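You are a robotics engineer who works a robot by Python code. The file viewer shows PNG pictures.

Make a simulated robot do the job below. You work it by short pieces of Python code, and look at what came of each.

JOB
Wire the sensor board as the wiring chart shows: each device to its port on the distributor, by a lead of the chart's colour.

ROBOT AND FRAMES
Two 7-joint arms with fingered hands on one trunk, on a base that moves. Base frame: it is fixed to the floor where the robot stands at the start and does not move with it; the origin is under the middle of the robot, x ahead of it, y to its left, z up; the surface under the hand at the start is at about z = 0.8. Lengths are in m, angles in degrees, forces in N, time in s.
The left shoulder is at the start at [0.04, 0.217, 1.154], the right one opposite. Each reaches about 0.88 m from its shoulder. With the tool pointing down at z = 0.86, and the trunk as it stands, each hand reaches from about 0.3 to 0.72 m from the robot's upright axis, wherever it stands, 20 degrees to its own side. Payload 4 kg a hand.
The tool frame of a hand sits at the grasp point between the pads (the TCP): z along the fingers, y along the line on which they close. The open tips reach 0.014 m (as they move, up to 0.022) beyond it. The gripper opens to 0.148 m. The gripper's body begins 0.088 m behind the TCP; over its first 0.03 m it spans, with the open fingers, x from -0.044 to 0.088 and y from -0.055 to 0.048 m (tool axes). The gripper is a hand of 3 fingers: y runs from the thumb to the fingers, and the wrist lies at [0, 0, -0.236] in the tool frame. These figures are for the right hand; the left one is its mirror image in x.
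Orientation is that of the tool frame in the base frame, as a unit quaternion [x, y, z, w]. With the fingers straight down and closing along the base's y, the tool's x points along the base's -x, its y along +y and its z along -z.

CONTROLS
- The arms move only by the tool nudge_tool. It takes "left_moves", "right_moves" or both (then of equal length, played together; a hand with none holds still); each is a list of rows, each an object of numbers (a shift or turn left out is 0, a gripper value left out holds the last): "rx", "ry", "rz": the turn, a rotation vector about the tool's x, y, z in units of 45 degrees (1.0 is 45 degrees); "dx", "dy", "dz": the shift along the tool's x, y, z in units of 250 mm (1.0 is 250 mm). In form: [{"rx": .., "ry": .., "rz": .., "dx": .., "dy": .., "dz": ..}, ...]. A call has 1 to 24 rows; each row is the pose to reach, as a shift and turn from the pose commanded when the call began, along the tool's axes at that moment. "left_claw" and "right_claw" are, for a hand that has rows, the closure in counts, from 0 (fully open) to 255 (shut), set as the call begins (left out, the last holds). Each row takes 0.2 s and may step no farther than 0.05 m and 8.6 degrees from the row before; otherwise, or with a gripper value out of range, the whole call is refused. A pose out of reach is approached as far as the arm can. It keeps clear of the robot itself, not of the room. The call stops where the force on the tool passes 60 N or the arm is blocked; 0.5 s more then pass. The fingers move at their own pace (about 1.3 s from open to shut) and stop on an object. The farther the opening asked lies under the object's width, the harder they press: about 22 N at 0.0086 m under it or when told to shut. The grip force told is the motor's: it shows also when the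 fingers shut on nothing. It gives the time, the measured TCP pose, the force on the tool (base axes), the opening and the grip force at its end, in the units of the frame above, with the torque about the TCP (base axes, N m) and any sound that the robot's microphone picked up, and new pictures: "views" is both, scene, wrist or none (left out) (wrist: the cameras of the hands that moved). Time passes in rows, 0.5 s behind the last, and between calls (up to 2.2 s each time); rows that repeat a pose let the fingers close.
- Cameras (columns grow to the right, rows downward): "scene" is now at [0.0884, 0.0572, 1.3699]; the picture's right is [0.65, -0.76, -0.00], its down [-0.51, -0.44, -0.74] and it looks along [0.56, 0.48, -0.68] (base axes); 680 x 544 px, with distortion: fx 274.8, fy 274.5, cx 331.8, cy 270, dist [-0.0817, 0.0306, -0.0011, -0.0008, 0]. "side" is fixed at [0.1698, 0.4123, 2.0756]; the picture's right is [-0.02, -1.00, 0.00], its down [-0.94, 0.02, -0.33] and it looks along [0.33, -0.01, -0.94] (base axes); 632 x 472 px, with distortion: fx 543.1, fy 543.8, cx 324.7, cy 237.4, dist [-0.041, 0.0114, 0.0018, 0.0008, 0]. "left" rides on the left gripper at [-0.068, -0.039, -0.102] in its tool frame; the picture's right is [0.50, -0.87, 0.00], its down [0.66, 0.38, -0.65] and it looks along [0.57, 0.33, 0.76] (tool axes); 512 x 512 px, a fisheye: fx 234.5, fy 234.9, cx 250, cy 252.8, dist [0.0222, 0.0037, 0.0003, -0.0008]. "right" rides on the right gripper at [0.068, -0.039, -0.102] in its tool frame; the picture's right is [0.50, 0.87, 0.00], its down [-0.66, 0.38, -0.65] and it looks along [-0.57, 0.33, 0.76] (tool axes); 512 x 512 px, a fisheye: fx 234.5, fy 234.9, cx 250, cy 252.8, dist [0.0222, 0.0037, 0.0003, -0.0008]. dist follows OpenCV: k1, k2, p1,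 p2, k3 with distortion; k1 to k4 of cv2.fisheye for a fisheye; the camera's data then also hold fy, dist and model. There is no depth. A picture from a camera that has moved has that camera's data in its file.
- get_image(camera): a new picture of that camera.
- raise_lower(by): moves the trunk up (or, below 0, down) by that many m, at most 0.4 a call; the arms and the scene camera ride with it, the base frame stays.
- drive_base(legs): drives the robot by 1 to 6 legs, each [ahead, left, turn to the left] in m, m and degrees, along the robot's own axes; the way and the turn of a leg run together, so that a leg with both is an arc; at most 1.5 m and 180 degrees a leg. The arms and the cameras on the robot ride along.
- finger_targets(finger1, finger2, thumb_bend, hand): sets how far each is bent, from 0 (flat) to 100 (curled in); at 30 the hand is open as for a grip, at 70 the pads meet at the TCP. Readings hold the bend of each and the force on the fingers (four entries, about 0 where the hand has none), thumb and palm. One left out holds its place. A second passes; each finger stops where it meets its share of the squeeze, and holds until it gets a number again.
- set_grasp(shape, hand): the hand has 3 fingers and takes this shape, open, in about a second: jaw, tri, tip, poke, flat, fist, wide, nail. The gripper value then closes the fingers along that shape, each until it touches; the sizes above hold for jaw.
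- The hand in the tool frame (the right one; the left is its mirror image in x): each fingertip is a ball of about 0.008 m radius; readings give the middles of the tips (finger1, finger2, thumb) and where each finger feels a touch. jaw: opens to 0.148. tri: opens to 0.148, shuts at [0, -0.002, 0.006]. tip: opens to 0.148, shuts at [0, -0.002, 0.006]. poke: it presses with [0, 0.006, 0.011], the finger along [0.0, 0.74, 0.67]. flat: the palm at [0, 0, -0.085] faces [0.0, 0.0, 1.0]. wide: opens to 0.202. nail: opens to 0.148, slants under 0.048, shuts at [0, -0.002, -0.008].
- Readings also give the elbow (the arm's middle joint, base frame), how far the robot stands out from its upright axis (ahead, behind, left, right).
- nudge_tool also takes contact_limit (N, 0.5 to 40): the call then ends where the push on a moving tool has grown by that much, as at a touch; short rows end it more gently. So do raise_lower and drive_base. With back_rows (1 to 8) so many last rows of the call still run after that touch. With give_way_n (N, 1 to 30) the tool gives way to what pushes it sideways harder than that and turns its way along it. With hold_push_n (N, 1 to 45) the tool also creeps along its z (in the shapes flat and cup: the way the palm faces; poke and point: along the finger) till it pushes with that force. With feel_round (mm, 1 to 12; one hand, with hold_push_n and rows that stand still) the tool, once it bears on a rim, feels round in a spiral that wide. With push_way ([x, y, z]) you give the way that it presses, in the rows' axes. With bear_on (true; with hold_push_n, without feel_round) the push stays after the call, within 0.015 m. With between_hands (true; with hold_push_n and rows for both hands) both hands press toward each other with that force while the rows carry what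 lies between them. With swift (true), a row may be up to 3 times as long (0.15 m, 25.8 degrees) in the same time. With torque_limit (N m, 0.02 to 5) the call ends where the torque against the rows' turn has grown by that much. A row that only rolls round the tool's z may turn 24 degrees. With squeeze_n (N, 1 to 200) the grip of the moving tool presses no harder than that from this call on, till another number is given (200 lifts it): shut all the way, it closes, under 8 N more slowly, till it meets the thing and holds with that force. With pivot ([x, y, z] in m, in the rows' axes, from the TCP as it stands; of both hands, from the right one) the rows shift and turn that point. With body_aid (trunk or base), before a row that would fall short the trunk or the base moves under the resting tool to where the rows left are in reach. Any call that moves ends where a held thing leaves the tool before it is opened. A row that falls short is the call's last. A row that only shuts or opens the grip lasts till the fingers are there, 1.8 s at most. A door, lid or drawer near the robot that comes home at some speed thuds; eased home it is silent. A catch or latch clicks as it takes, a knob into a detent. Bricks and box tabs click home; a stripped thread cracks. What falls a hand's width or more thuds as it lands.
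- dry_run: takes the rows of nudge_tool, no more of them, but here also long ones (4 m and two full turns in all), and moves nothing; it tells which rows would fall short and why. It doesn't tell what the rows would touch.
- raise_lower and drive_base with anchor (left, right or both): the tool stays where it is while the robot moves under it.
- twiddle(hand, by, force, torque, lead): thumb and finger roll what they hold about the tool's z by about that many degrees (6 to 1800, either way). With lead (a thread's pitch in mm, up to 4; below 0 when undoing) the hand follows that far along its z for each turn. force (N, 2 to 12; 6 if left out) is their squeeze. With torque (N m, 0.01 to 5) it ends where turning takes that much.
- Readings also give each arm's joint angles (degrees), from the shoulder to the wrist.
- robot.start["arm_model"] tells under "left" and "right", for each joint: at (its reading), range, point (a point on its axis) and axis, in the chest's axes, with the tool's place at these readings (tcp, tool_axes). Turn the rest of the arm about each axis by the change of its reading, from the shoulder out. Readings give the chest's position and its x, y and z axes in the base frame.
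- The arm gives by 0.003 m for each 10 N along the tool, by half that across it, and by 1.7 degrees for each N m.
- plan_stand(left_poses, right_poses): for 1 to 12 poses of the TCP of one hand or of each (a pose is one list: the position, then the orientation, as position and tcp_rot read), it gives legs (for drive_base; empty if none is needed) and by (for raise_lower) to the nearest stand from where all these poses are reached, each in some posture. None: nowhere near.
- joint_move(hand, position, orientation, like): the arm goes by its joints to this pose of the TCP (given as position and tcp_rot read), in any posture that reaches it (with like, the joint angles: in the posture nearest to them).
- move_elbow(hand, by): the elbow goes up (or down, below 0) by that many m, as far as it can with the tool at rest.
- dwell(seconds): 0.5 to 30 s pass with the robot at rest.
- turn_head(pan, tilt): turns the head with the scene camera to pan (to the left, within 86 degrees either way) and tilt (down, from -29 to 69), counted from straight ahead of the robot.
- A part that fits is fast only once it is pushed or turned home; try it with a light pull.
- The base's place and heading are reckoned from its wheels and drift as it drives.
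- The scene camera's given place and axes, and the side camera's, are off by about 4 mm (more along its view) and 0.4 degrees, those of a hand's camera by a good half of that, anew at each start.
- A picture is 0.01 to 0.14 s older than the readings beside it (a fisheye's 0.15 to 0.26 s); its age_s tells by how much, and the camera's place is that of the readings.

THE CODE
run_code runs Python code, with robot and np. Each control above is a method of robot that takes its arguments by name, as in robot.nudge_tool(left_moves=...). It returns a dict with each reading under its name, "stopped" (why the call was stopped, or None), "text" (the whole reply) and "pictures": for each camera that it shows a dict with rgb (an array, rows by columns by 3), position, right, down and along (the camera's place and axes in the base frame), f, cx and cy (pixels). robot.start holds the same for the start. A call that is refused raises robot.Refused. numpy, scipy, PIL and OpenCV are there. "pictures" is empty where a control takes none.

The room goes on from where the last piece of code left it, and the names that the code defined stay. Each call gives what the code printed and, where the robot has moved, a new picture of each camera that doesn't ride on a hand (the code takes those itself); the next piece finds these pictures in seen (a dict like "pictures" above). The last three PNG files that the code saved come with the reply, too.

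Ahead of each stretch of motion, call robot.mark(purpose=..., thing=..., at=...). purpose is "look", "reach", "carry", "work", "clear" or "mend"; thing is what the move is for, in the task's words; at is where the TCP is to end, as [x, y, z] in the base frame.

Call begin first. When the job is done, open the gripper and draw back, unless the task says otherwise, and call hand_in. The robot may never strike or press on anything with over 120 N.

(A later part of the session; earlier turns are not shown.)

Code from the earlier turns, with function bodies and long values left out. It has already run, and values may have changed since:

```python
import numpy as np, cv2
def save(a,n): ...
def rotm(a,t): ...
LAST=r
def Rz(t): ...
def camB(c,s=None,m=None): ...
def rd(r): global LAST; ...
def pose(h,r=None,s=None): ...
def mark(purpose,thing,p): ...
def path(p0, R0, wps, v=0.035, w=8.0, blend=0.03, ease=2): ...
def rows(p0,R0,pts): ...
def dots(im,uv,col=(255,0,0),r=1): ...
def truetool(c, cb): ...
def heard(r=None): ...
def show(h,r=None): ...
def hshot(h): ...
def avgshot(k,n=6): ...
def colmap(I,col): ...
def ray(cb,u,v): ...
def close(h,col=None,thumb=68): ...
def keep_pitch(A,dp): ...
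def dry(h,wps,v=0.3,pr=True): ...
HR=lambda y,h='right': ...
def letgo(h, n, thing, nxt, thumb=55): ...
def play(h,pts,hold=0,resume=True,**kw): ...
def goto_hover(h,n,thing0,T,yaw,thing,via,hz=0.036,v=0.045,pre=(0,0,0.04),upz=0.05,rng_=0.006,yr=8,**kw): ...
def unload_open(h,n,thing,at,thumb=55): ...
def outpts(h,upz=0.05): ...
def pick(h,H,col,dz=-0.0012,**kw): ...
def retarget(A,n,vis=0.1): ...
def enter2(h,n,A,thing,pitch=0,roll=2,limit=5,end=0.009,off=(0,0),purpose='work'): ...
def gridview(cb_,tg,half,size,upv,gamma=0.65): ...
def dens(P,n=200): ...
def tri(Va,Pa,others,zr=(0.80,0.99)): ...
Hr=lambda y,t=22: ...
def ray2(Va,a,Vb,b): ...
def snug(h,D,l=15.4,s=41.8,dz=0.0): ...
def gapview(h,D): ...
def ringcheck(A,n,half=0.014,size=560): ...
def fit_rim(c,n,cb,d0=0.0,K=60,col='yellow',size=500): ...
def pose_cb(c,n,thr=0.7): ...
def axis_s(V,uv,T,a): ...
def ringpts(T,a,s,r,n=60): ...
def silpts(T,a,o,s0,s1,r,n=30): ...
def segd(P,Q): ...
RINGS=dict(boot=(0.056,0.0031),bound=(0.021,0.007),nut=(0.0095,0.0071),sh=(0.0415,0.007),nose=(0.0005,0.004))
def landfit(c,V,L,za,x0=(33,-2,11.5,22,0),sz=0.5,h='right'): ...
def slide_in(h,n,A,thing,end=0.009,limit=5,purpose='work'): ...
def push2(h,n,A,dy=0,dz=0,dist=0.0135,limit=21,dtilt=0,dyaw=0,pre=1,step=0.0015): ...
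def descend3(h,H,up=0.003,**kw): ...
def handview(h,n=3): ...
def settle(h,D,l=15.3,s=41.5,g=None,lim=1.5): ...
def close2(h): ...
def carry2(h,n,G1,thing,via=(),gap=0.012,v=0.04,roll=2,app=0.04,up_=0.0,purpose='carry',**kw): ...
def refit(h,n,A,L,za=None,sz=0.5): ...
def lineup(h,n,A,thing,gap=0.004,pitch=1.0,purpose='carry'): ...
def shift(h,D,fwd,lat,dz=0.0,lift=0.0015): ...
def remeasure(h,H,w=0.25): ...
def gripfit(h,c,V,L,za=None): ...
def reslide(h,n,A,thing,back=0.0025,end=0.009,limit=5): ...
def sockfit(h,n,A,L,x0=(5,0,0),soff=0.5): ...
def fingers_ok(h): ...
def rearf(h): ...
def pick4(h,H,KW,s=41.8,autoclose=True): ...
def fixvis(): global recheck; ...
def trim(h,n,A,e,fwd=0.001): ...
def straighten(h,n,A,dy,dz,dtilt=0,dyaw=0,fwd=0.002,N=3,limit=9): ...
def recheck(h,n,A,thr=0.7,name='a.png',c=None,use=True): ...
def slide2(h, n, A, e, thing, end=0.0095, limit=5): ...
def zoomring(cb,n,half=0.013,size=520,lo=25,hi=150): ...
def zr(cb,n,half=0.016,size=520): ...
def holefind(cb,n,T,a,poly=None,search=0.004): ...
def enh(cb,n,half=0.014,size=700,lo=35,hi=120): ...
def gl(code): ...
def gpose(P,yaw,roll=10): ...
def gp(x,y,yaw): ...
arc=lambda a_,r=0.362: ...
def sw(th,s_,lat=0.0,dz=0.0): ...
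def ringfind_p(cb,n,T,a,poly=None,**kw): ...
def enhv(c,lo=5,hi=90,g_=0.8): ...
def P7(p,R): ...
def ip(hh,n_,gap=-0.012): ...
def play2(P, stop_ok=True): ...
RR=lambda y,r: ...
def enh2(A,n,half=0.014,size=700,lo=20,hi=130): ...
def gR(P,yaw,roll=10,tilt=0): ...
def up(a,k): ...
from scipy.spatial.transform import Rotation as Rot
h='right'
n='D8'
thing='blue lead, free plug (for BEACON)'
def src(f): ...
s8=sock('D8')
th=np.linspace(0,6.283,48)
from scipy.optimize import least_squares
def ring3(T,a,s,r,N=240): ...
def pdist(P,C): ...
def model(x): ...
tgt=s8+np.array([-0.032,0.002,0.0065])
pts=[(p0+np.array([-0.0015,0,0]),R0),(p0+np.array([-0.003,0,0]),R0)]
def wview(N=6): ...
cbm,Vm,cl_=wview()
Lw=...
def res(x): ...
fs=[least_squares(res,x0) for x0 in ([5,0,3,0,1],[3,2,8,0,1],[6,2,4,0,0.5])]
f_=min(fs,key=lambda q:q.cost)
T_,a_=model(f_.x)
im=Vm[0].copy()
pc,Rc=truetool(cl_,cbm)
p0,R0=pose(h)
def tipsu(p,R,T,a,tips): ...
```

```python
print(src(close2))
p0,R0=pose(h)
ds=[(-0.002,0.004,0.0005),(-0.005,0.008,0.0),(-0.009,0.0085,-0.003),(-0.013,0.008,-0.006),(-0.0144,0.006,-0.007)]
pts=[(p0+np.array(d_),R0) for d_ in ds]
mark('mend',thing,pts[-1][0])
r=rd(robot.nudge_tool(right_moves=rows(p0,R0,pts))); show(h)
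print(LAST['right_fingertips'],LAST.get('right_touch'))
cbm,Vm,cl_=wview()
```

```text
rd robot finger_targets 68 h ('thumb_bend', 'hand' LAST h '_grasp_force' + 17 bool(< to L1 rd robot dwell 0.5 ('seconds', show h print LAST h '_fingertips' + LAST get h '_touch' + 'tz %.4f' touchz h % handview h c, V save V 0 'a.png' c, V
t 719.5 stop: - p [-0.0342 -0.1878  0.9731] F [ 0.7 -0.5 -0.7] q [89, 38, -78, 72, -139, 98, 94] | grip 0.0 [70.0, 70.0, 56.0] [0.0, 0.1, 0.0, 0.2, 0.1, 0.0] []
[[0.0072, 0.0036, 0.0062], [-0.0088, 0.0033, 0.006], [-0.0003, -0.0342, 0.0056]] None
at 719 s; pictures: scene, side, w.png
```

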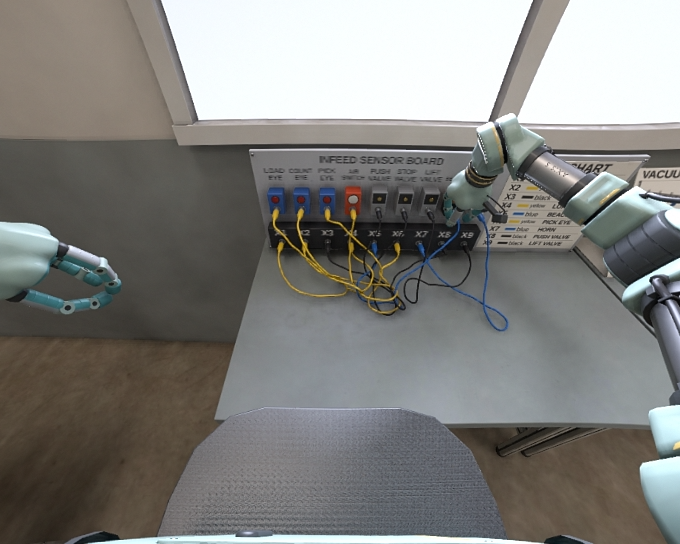

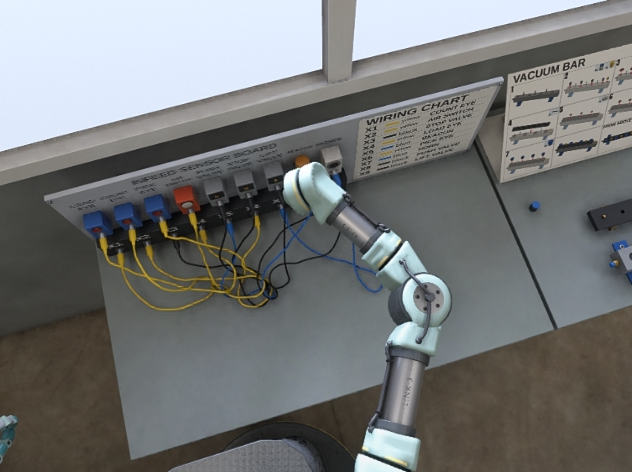

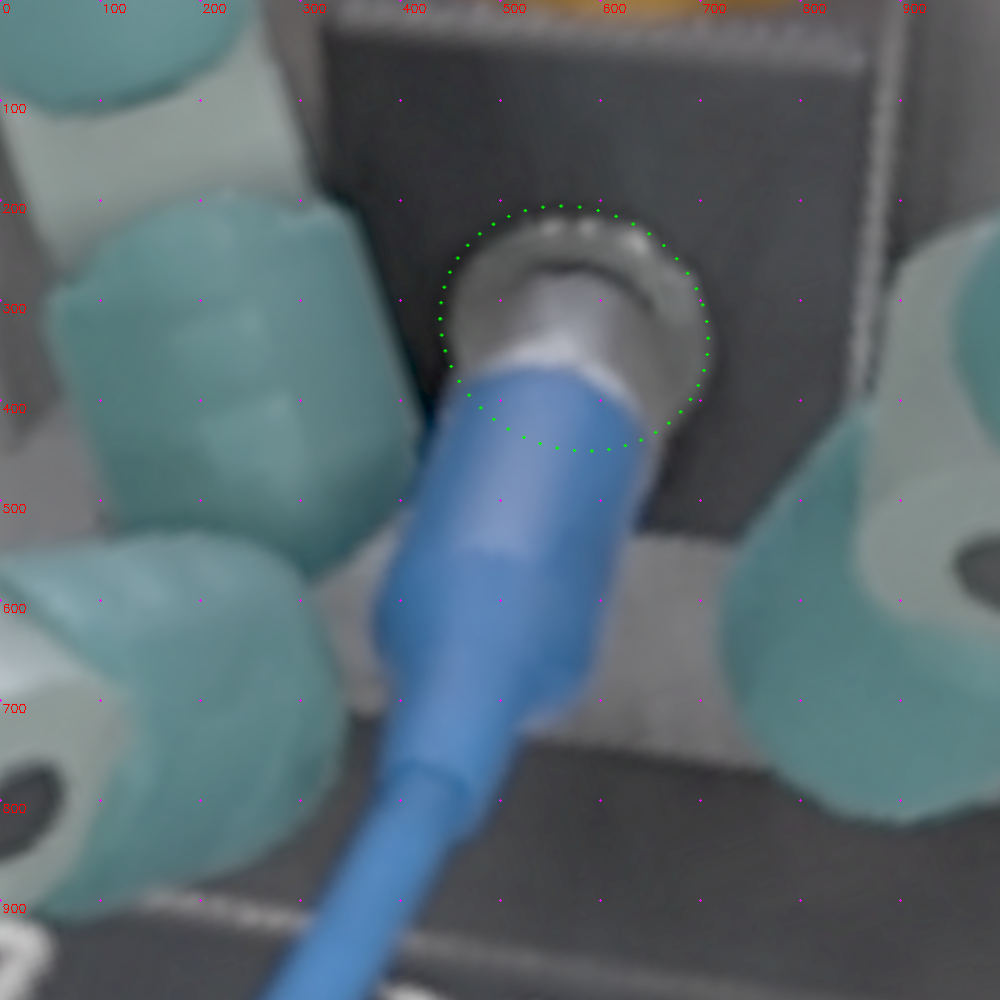

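```python
Lw=dict(boot=[(385,780),(410,763),(440,766),(468,790),(472,815)],sh=[(525,732),(560,715),(588,680),(374,630),(385,580),(490,553)],bound=[(455,385),(495,371),(550,366),(600,385),(638,420)],nut=[(525,275),(570,268),(620,280),(660,322)])
def res(x):
    T,a=model(x); o=[]
    for k,P in Lw.items(): o+=list(pdist(P,Vm[1](ring3(T,a,*RINGS[k])))/4)
    o+=[(x[3]+0.3)/0.4,(x[4]+0.9)/0.4]
    return o
fs=[least_squares(res,x0) for x0 in ([5,0,3,0,-1],[3,2,8,0,-1],[6,2,4,0,-0.5])]
for f_ in fs: print(np.round(f_.x,1),round(f_.cost,1),np.round(np.sqrt(np.diag(np.linalg.inv(f_.jac.T@f_.jac))),1))
f_=min(fs,key=lambda q:q.cost)
T_,a_=model(f_.x); im=Vm[0].copy()
for k in RINGS: dots(im,Vm[1](ring3(T_,a_,*RINGS[k],N=60)),(255,0,0))
dots(im,Vm[1](s8+np.array([0,f_.x[3],f_.x[4]])/1000+0.01*np.c_[0*th,np.cos(th),np.sin(th)]),(0,255,0))
save(im,'w.png')
pc,Rc=truetool(cl_,cbm); p0,R0=pose(h)
print('cam-based tcp',pc,'read',p0, 'tcp-mouth',np.round((pc-s8)*1000-[0,f_.x[3],f_.x[4]],1))
print(tipsu(pc,Rc,T_,a_,LAST['right_fingertips'])); print(np.round(Rc,3))
```

```text
[ 7.1  1.1  4.7 -0.4 -0.8] 9.6 [0.7 0.3 0.5 0.2 0.3]
[ 7.1  1.1  4.7 -0.4 -0.8] 9.6 [0.7 0.3 0.5 0.2 0.3]
[ 7.1  1.1  4.7 -0.4 -0.8] 9.6 [0.7 0.3 0.5 0.2 0.3]
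cam-based tcp [-0.0347 -0.1872  0.9737] read [-0.0342 -0.1878  0.9731] tcp-mouth [-34.7  10.9   3.5]
[array([46. , 15.1, -1.8]), array([30.8, 14.4,  3.3]), array([ 40.4, -22.8,   2.4])]
[[-0.924  0.022  0.381]
 [ 0.007  0.999 -0.039]
 [-0.382 -0.033 -0.924]]
at 719 s; pictures: w.png
```

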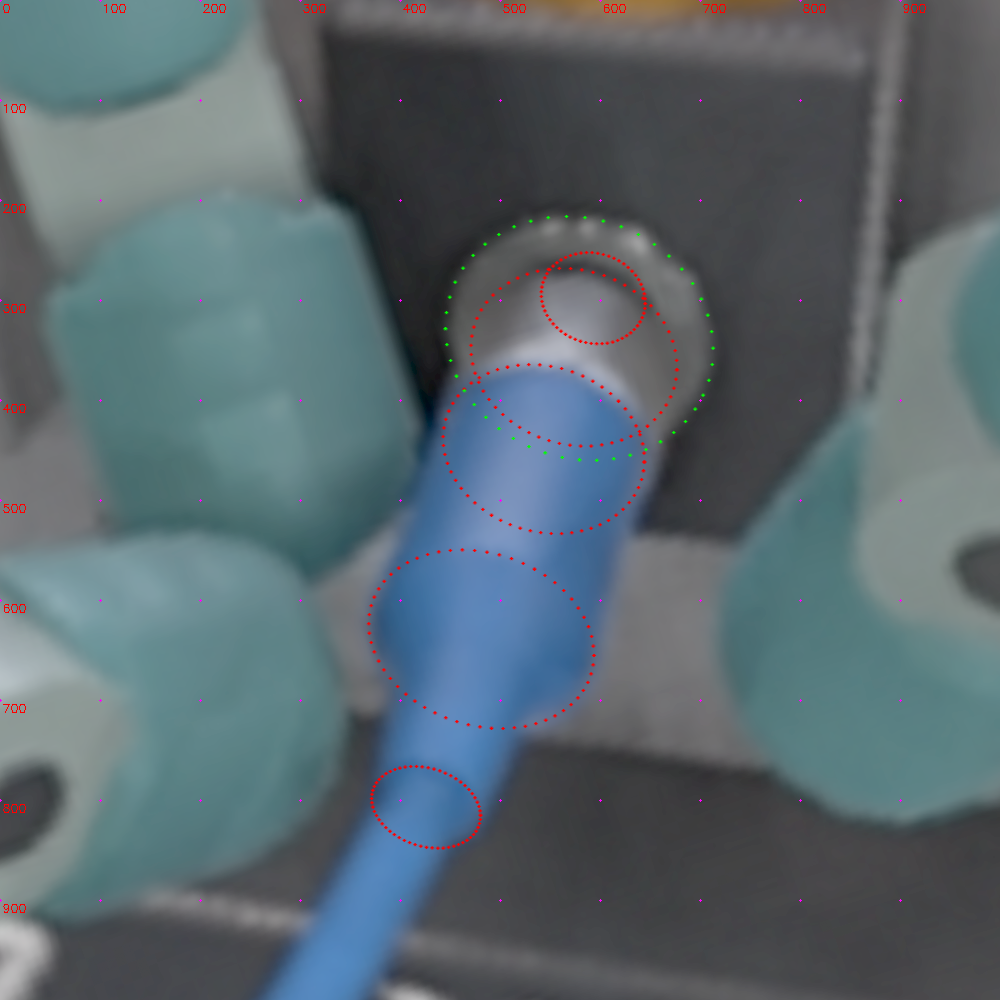

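```python
p0,R0=pose(h); pprev=p0.copy()
pts=[(p0+np.array(d_),R0) for d_ in [(0.002,-0.0005,0.001),(0.0028,-0.0033,0.001)]]
mark('mend',thing,pts[-1][0])
r=rd(robot.nudge_tool(right_moves=rows(p0,R0,pts))); show(h)
print(np.round((pose(h)[0]-pprev)*1000,1),LAST['right_fingertips'],LAST.get('right_touch'))
cbm,Vm,cl_=wview()
```

```text
t 720.4 stop: - p [-0.031  -0.1898  0.9748] F [-0.3  1.4 -0.3] q [89, 38, -78, 70, -139, 98, 93] | grip 1.3 [69.0, 70.0, 56.0] [1.2, 1.2, 0.0, 0.0, 0.1, 0.0] []
[ 3.2 -2.   1.7] [[0.008, 0.0049, 0.0074], [-0.0061, 0.0056, 0.0058], [-0.0003, -0.0342, 0.0056]] [[0.004, 0.0005, 0.0075], [-0.0037, 0.0011, 0.0068], None]
at 720 s; pictures: scene, side, w.png
```

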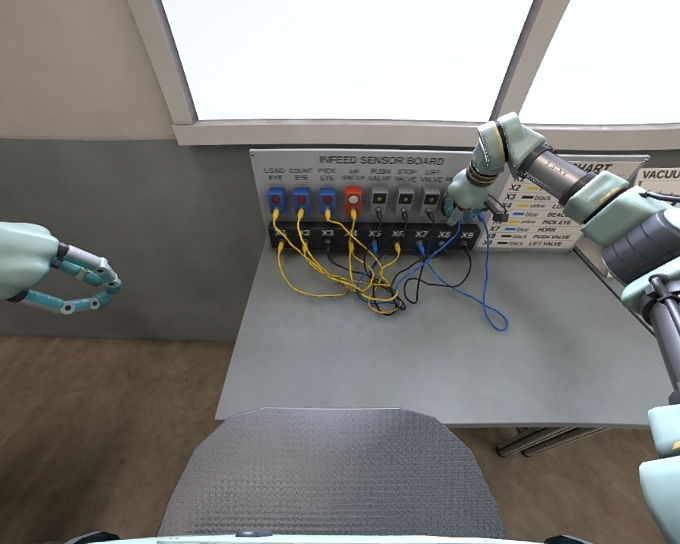

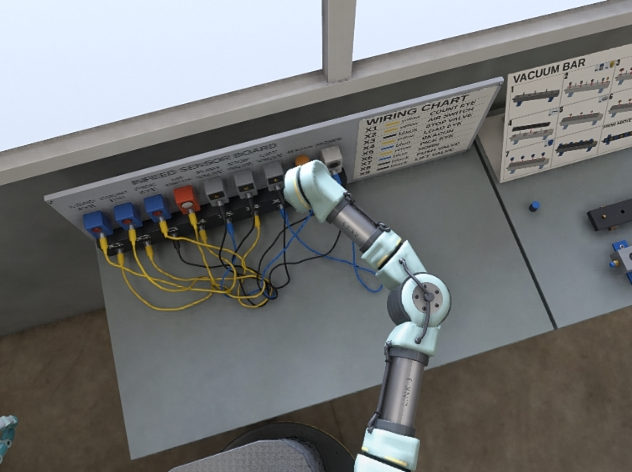

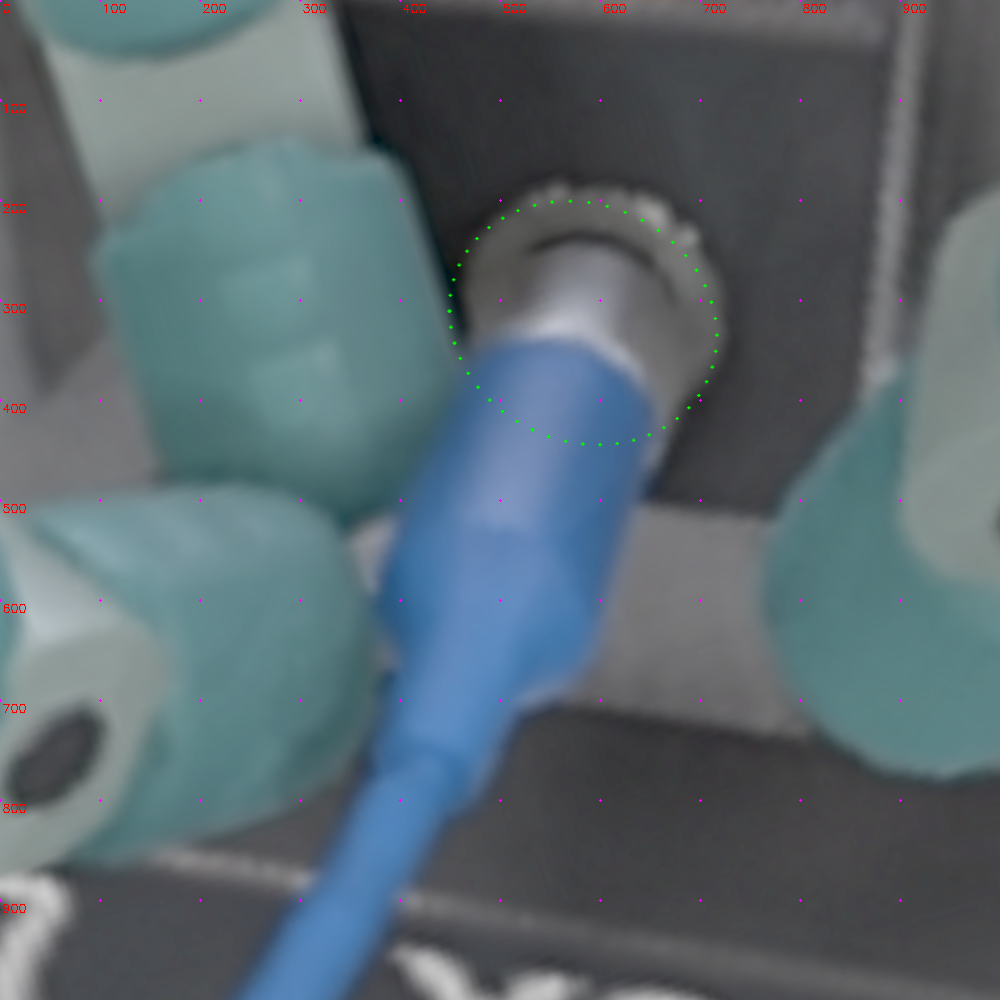

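```python
c,V=close2(h)
cbm,Vm,cl_=wview()
```

```text
t 722.4 stop: - p [-0.0317 -0.1906  0.976 ] F [-0.3 -2.   0.7] q [89, 38, -78, 70, -139, 98, 93] | grip 18.8 [66.0, 68.0, 67.0] [6.1, 12.3, 0.1, 0.0, 19.6, 0.0] []
[[0.0136, 0.0058, 0.0063], [-0.0073, 0.008, 0.007], [-0.0002, -0.0156, 0.0069]] [[0.0122, -0.0002, 0.004], [-0.0068, 0.0026, 0.0068], [-0.0001, -0.0119, 0.0068]] tz 0.0059
at 722 s; pictures: scene, side, a.png, w.png
```

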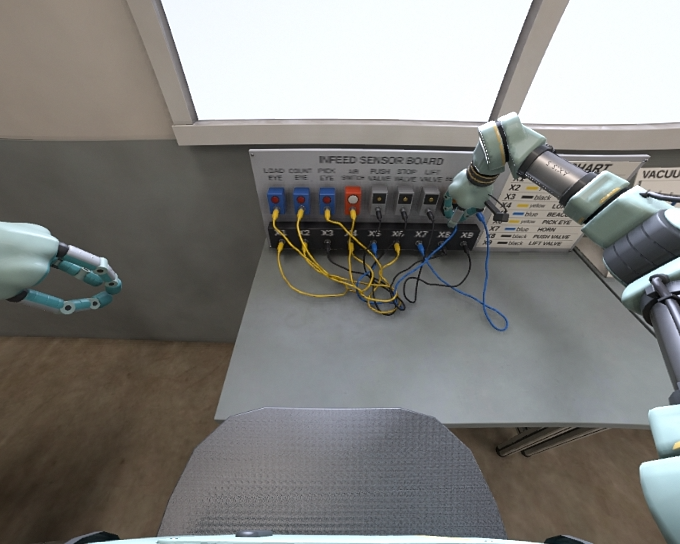

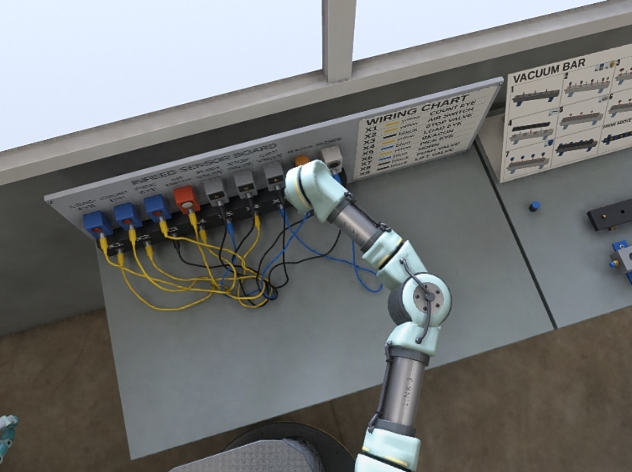

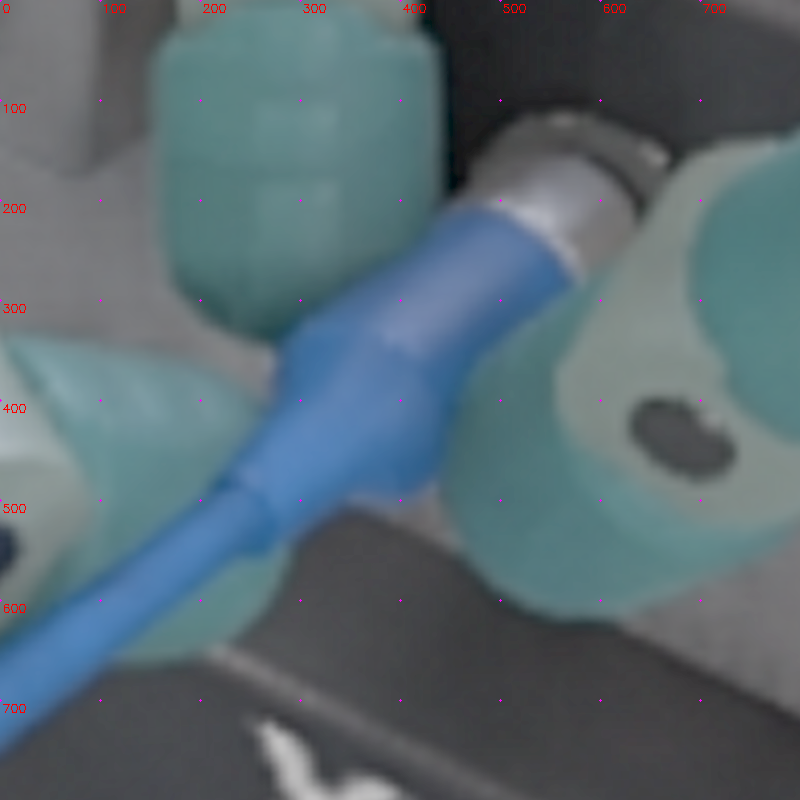

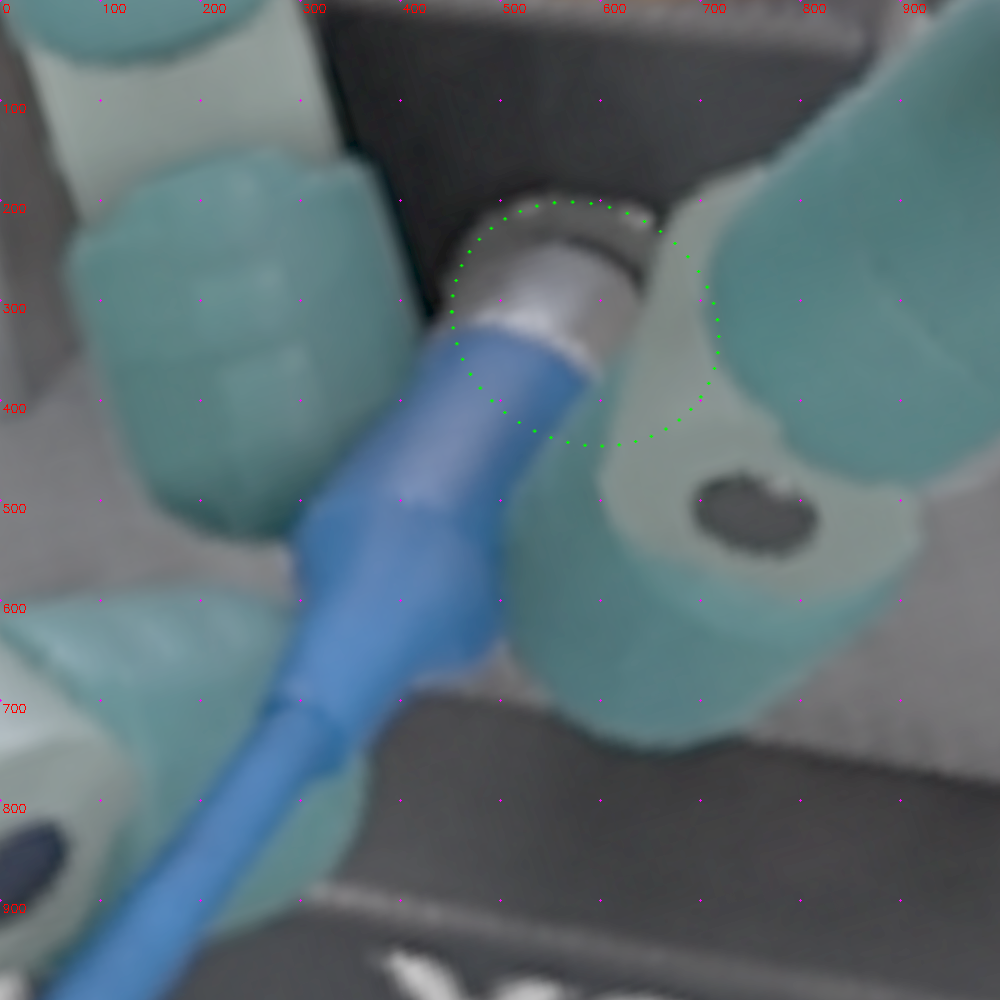

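```python
def wfit(Lw_,dy0,dz0,x0s=([5,0,3],[4,-5,5],[7,-3,0])):
    def res(x):
        T,a=model(x); o=[]
        for k,P in Lw_.items(): o+=list(pdist(P,Vm[1](ring3(T,a,*RINGS[k])))/4)
        o+=[(x[3]-dy0)/0.4,(x[4]-dz0)/0.4]
        return o
    fs=[least_squares(res,list(x0)+[dy0,dz0]) for x0 in x0s]
    f_=min(fs,key=lambda q:q.cost)
    print('d,yaw,pitch,dy,dz',np.round(f_.x,1),round(f_.cost,1),np.round(np.sqrt(np.diag(np.linalg.inv(f_.jac.T@f_.jac))),1))
    T_,a_=model(f_.x); im=Vm[0].copy()
    for k in RINGS: dots(im,Vm[1](ring3(T_,a_,*RINGS[k],N=60)),(255,0,0))
    dots(im,Vm[1](s8+np.array([0,f_.x[3],f_.x[4]])/1000+0.01*np.c_[0*th,np.cos(th),np.sin(th)]),(0,255,0))
    save(im,'w.png')
    pc,Rc=truetool(cl_,cbm)
    print('tcp-mouth',np.round((pc-s8)*1000-[0,f_.x[3],f_.x[4]],1),'tips',tipsu(pc,Rc,T_,a_,LAST['right_fingertips']))
    return T_,a_,pc,Rc
T_,a_,pc,Rc=wfit(dict(boot=[(268,712),(295,701),(325,712),(343,740),(338,768)],sh=[(415,685),(460,675),(490,645),(293,560),(310,518),(410,500)],bound=[(440,340),(480,327),(530,333),(570,360),(588,380)],nut=[(520,252),(565,243),(610,260),(638,295)]),0.9,0.4)
print(cl_['r'].get('right_mean force'),LAST['right_force'])
```

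```text
d,yaw,pitch,dy,dz [ 7.6 -5.1  2.4  0.9  0.2] 12.4 [0.7 0.4 0.5 0.3 0.3]
tcp-mouth [-31.8   6.2   4.8] tips [array([50.5,  7.9, -4.6]), array([30.9, 11.7,  1.9]), array([ 35.9, -12.4,   0.3])]
[0.28, -1.96, 0.66] [0.1, -3.0, 1.0]
at 722 s; pictures: w.png
```

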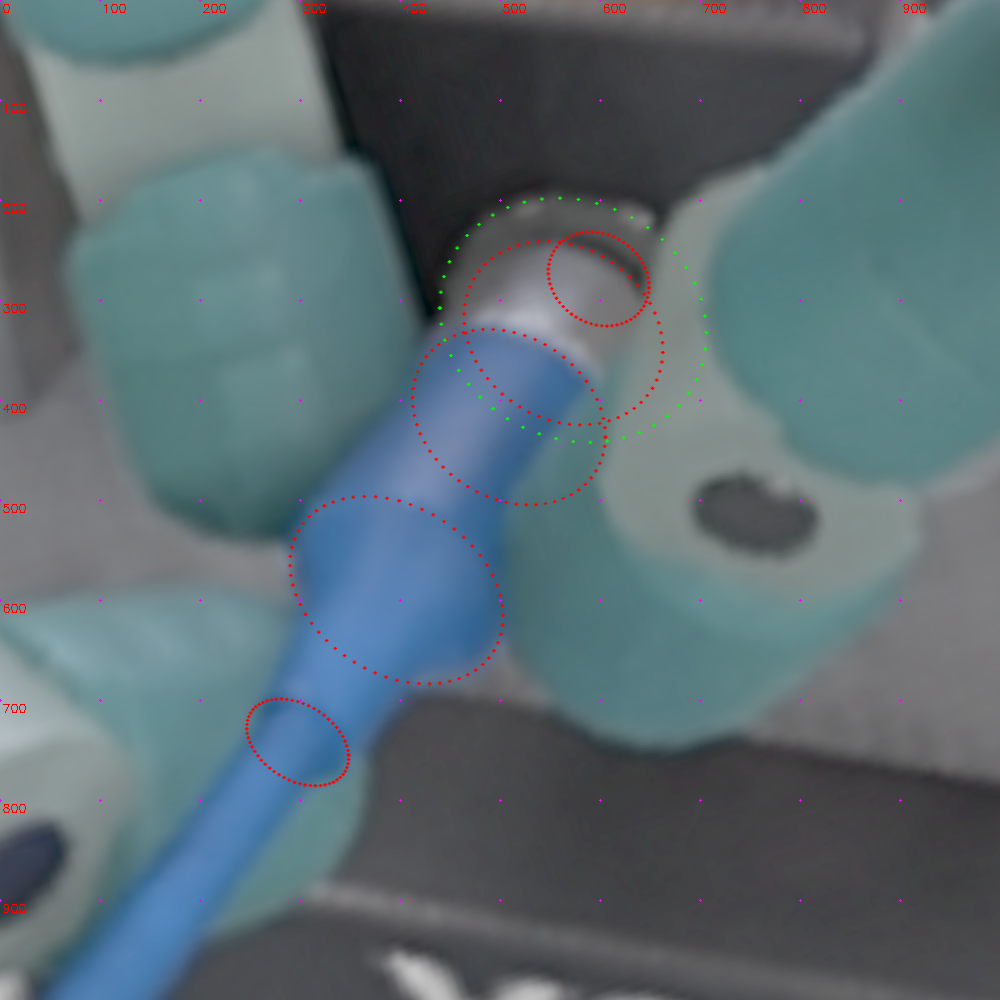

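```python
p0,R0=pose(h)
cg=np.array([0,-0.004,0.007])
def swing(dx,dy,dz,dyaw,dtilt,f):
    Rn=Rz(np.radians(dyaw*f))@rotm(np.array([0,-1.0,0]),np.radians(dtilt*f))@R0 if False else Rot.from_euler('z',dyaw*f,degrees=True).as_matrix()@Rot.from_euler('y',-dtilt*f,degrees=True).as_matrix()@R0
    return (p0+R0@cg-Rn@cg+np.array([dx,dy*f,dz*f]),Rn)
pts=[swing(0.0007*k,-0.0032,0.0003,3.5,0,k/3) for k in (1,2,3)]
mark('work',thing,pts[-1][0])
r=rd(robot.nudge_tool(right_moves=rows(p0,R0,pts),contact_limit=8)); show(h)
print(LAST['stopped'],LAST['right_fingertips'],LAST.get('right_touch'))
cbm,Vm,cl_=wview(); print(cl_['r'].get('right_mean force'))
```

```text
t 723.6 stop: - p [-0.0314 -0.1927  0.9763] F [-4.1 -0.9  0.6] q [88, 38, -78, 69, -137, 97, 89] | grip 17.8 [66.0, 69.0, 66.0] [5.4, 11.9, 0.0, 0.1, 17.8, 0.1] []
None [[0.0139, 0.0041, 0.0069], [-0.0073, 0.0071, 0.0067], [-0.0001, -0.0169, 0.0072]] [[0.0114, -0.0002, 0.0033], [-0.0075, 0.0023, 0.0074], [-0.0002, -0.0126, 0.006]]
None
at 724 s; pictures: scene, side, w.png
```

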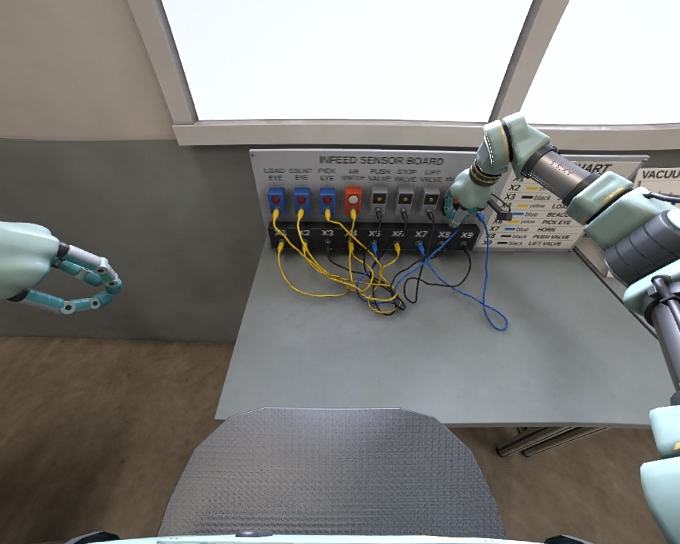

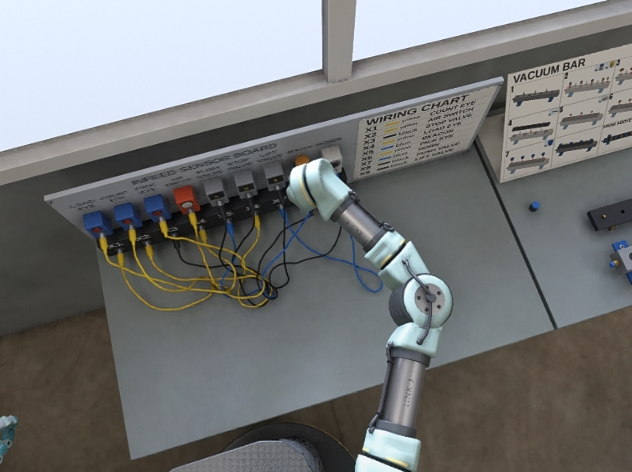

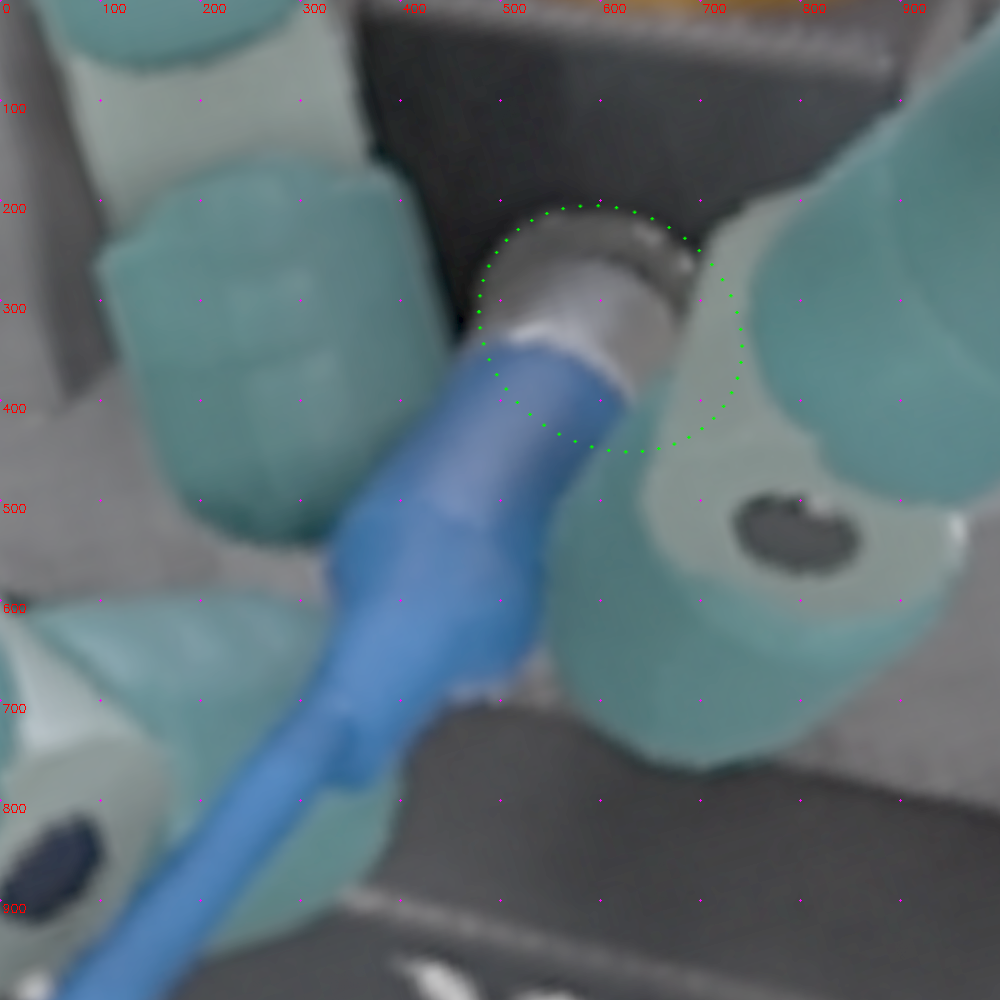

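```python
p0,R0=pose(h)
pts=[swing(d_,-0.0004,0.0,0,0,min(1,d_/0.003)) for d_ in np.arange(0.0015,0.0121,0.0015)]
mark('work',thing,pts[-1][0])
r=rd(robot.nudge_tool(right_moves=rows(p0,R0,pts),contact_limit=15)); show(h)
sn=heard(); print(sn,LAST['stopped'],LAST['right_fingertips'],LAST.get('right_touch'))
cbm,Vm,cl_=wview()
```

```text
t 726.0 stop: stopped in row 8 (right hand): the force on the tool changed by as much as  p [-0.0265 -0.1934  0.9769] F [-8.6 -3.   1.7] q [89, 37, -78, 66, -136, 97, 88] | grip 19.4 [66.0, 70.0, 66.0] [5.4, 13.0, 0.0, 0.0, 20.3, 0.0] ['heard: snap']
['heard: snap'] stopped in row 8 (right hand): the force on the tool changed by as much as was asked; the commanded pose now lies on the row's line, as far along as the tool got [[0.0165, 0.0035, 0.0072], [-0.0043, 0.0079, 0.0066], [-0.0001, -0.0169, 0.0072]] [[0.0141, -0.0002, 0.0032], [-0.0044, 0.0026, 0.0057], [0.0005, -0.0121, 0.0068]]
at 726 s; pictures: scene, side, w.png
```

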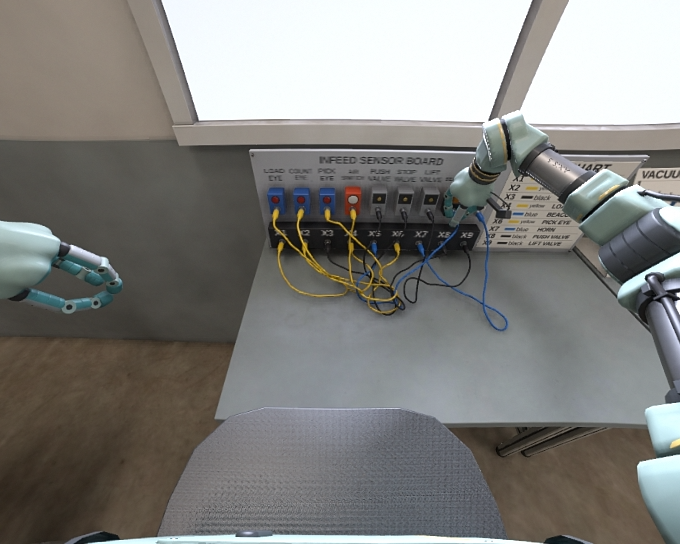

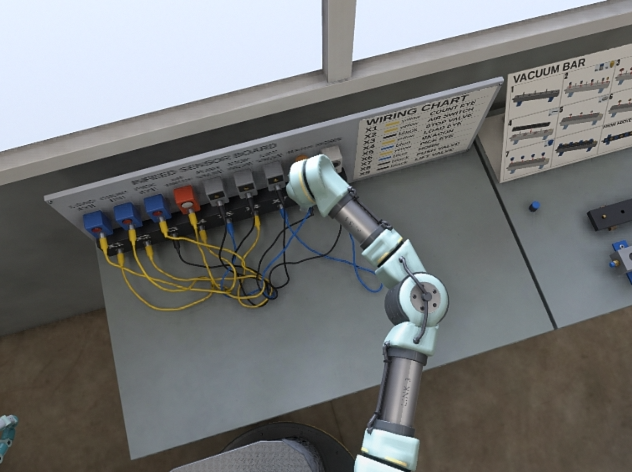

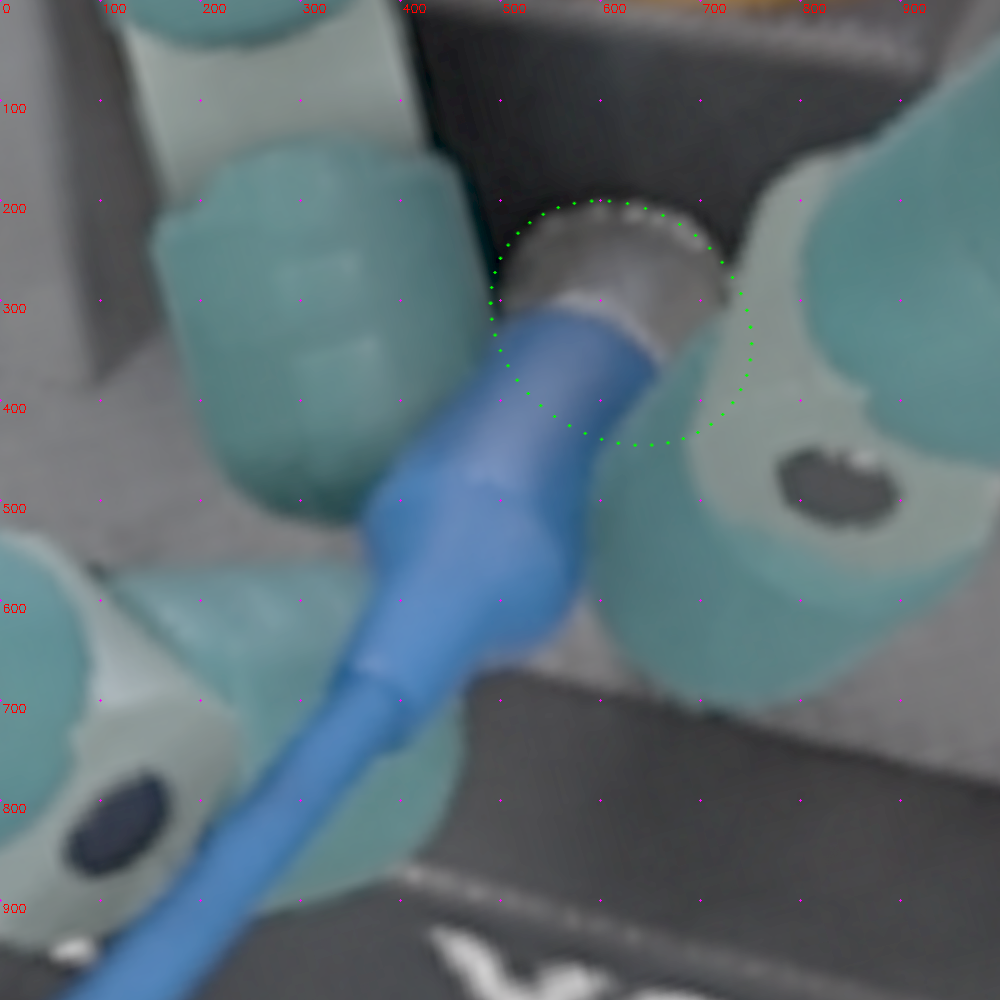

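```python
parkR=np.array([-0.36,-0.30,1.06]); RpR=HR(35,h)
p0,R0=pose(h)
dry(h,[(p0+np.array([-0.01,0.009,0.04]),R0),(np.array([-0.15,-0.21,1.06]),HR(10,h)),(parkR,RpR)])
unload_open(h,n,thing,parkR)
p0,R0=pose(h)
pts=[(p0+np.array(d_),R0) for d_ in [(0,0.005,0),(0,0.010,0.001),(-0.001,0.011,0.009),(-0.004,0.010,0.022),(-0.012,0.008,0.038)]]
pts+=list(path(pts[-1][0],R0,[(np.array([-0.10,-0.195,1.05]),HR(6,h))],v=0.025,blend=0.02,ease=1))
r=play(h,pts,0,resume='empty')
c3=hshot(h); save(up(np.asarray(c3['rgb']).astype(np.uint8)[::-1,::-1].copy(),2),'hr.png')
```

```text
4 every row is in reach
t 726.7 stop: - p [-0.0285 -0.193   0.9752] F [ 0.  -5.  -0.1] q [89, 38, -78, 69, -137, 97, 89] | grip 19.6 [66.0, 69.0, 66.0] [5.8, 12.2, 0.0, 0.0, 20.9, 0.0] []
t 728.0 stop: - p [-0.0287 -0.1893  0.9755] F [0.1 0.7 0.4] q [89, 38, -78, 69, -137, 97, 89] | grip 0.7 [69.0, 69.0, 55.0] [1.4, 0.0, 0.0, 0.1, 0.1, 0.0] []
t 730.3 stop: - p [-0.0972 -0.1961  1.0484] F [0.4 0.1 0. ] q [95, 48, -77, 88, -134, 106, 90] | grip 0.0 [70.0, 69.0, 54.0] [0.0, 0.1, 0.0, 0.0, 0.0, 0.0] []
at 730 s; pictures: scene, side, hr.png
```

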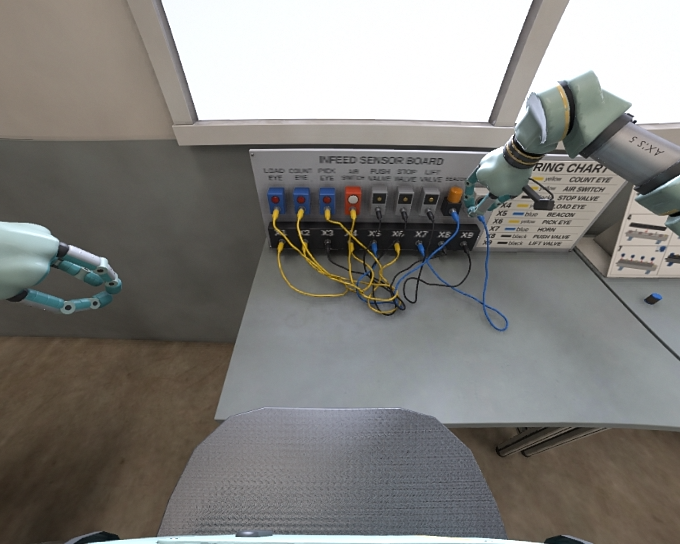

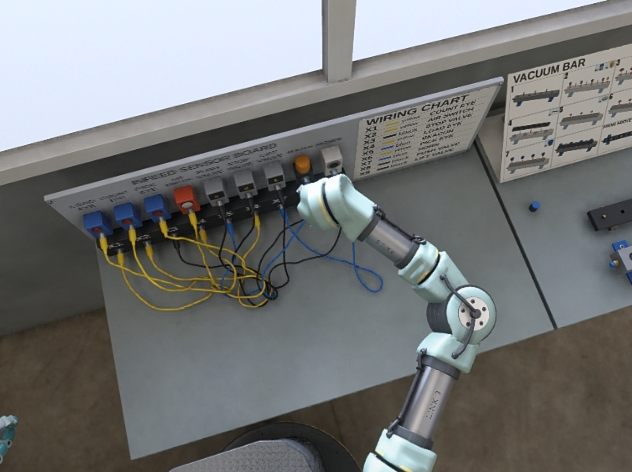

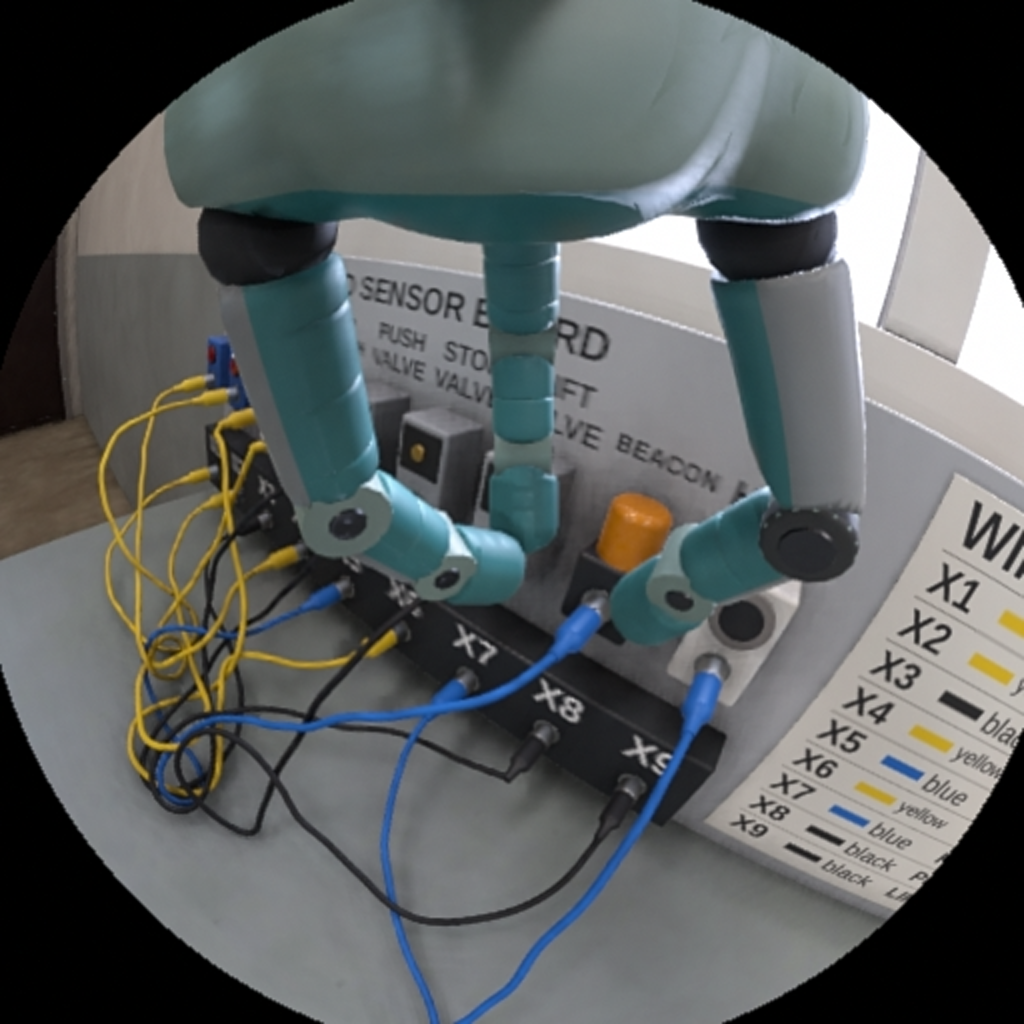

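```python
p0,R0=pose(h)
pts=path(p0,R0,[(parkR,RpR)],v=0.035,blend=0.03,ease=2)
rw=rows(p0,R0,pts); print(len(rw))
mark('clear',thing,parkR)
r=rd(robot.nudge_tool(right_moves=rw,left_moves=[{'dx':0.0} for _ in rw],right_claw=0,left_claw=0)); show('right'); show('left')
cs=avgshot('scene',16); cd=avgshot('side',16)
save(up(np.asarray(cs['rgb']).astype(np.uint8)[140:345,240:530],5),'sc.png')
save(up(np.asarray(cd['rgb']).astype(np.uint8)[120:340,60:400],4),'sd.png')
c3=hshot('right'); save(up(np.asarray(c3['rgb']).astype(np.uint8)[::-1,::-1].copy(),2),'hr.png')
```

```text
11
t 733.7 stop: - p [-0.3633 -0.2994  1.0626] F [ 0.2 -0.6  0.2] q [94, 92, -67, 123, -108, 108, 55] | grip 0.1 [30.0, 30.0, 30.0] [0.0, 0.0, 0.1, 0.0, 0.0, 0.0] []
t 733.7 stop: - p [-0.3591  0.4606  1.0596] F [ 0.2 -0.1 -0.1] q [97, 85, -69, 130, -109, 105, 68] | grip 0.0 [30.0, 30.0, 30.0] [0.0, 0.0, 0.1, 0.0, 0.1, 0.0] []
at 734 s; pictures: scene, side, sc.png, sd.png, hr.png
```

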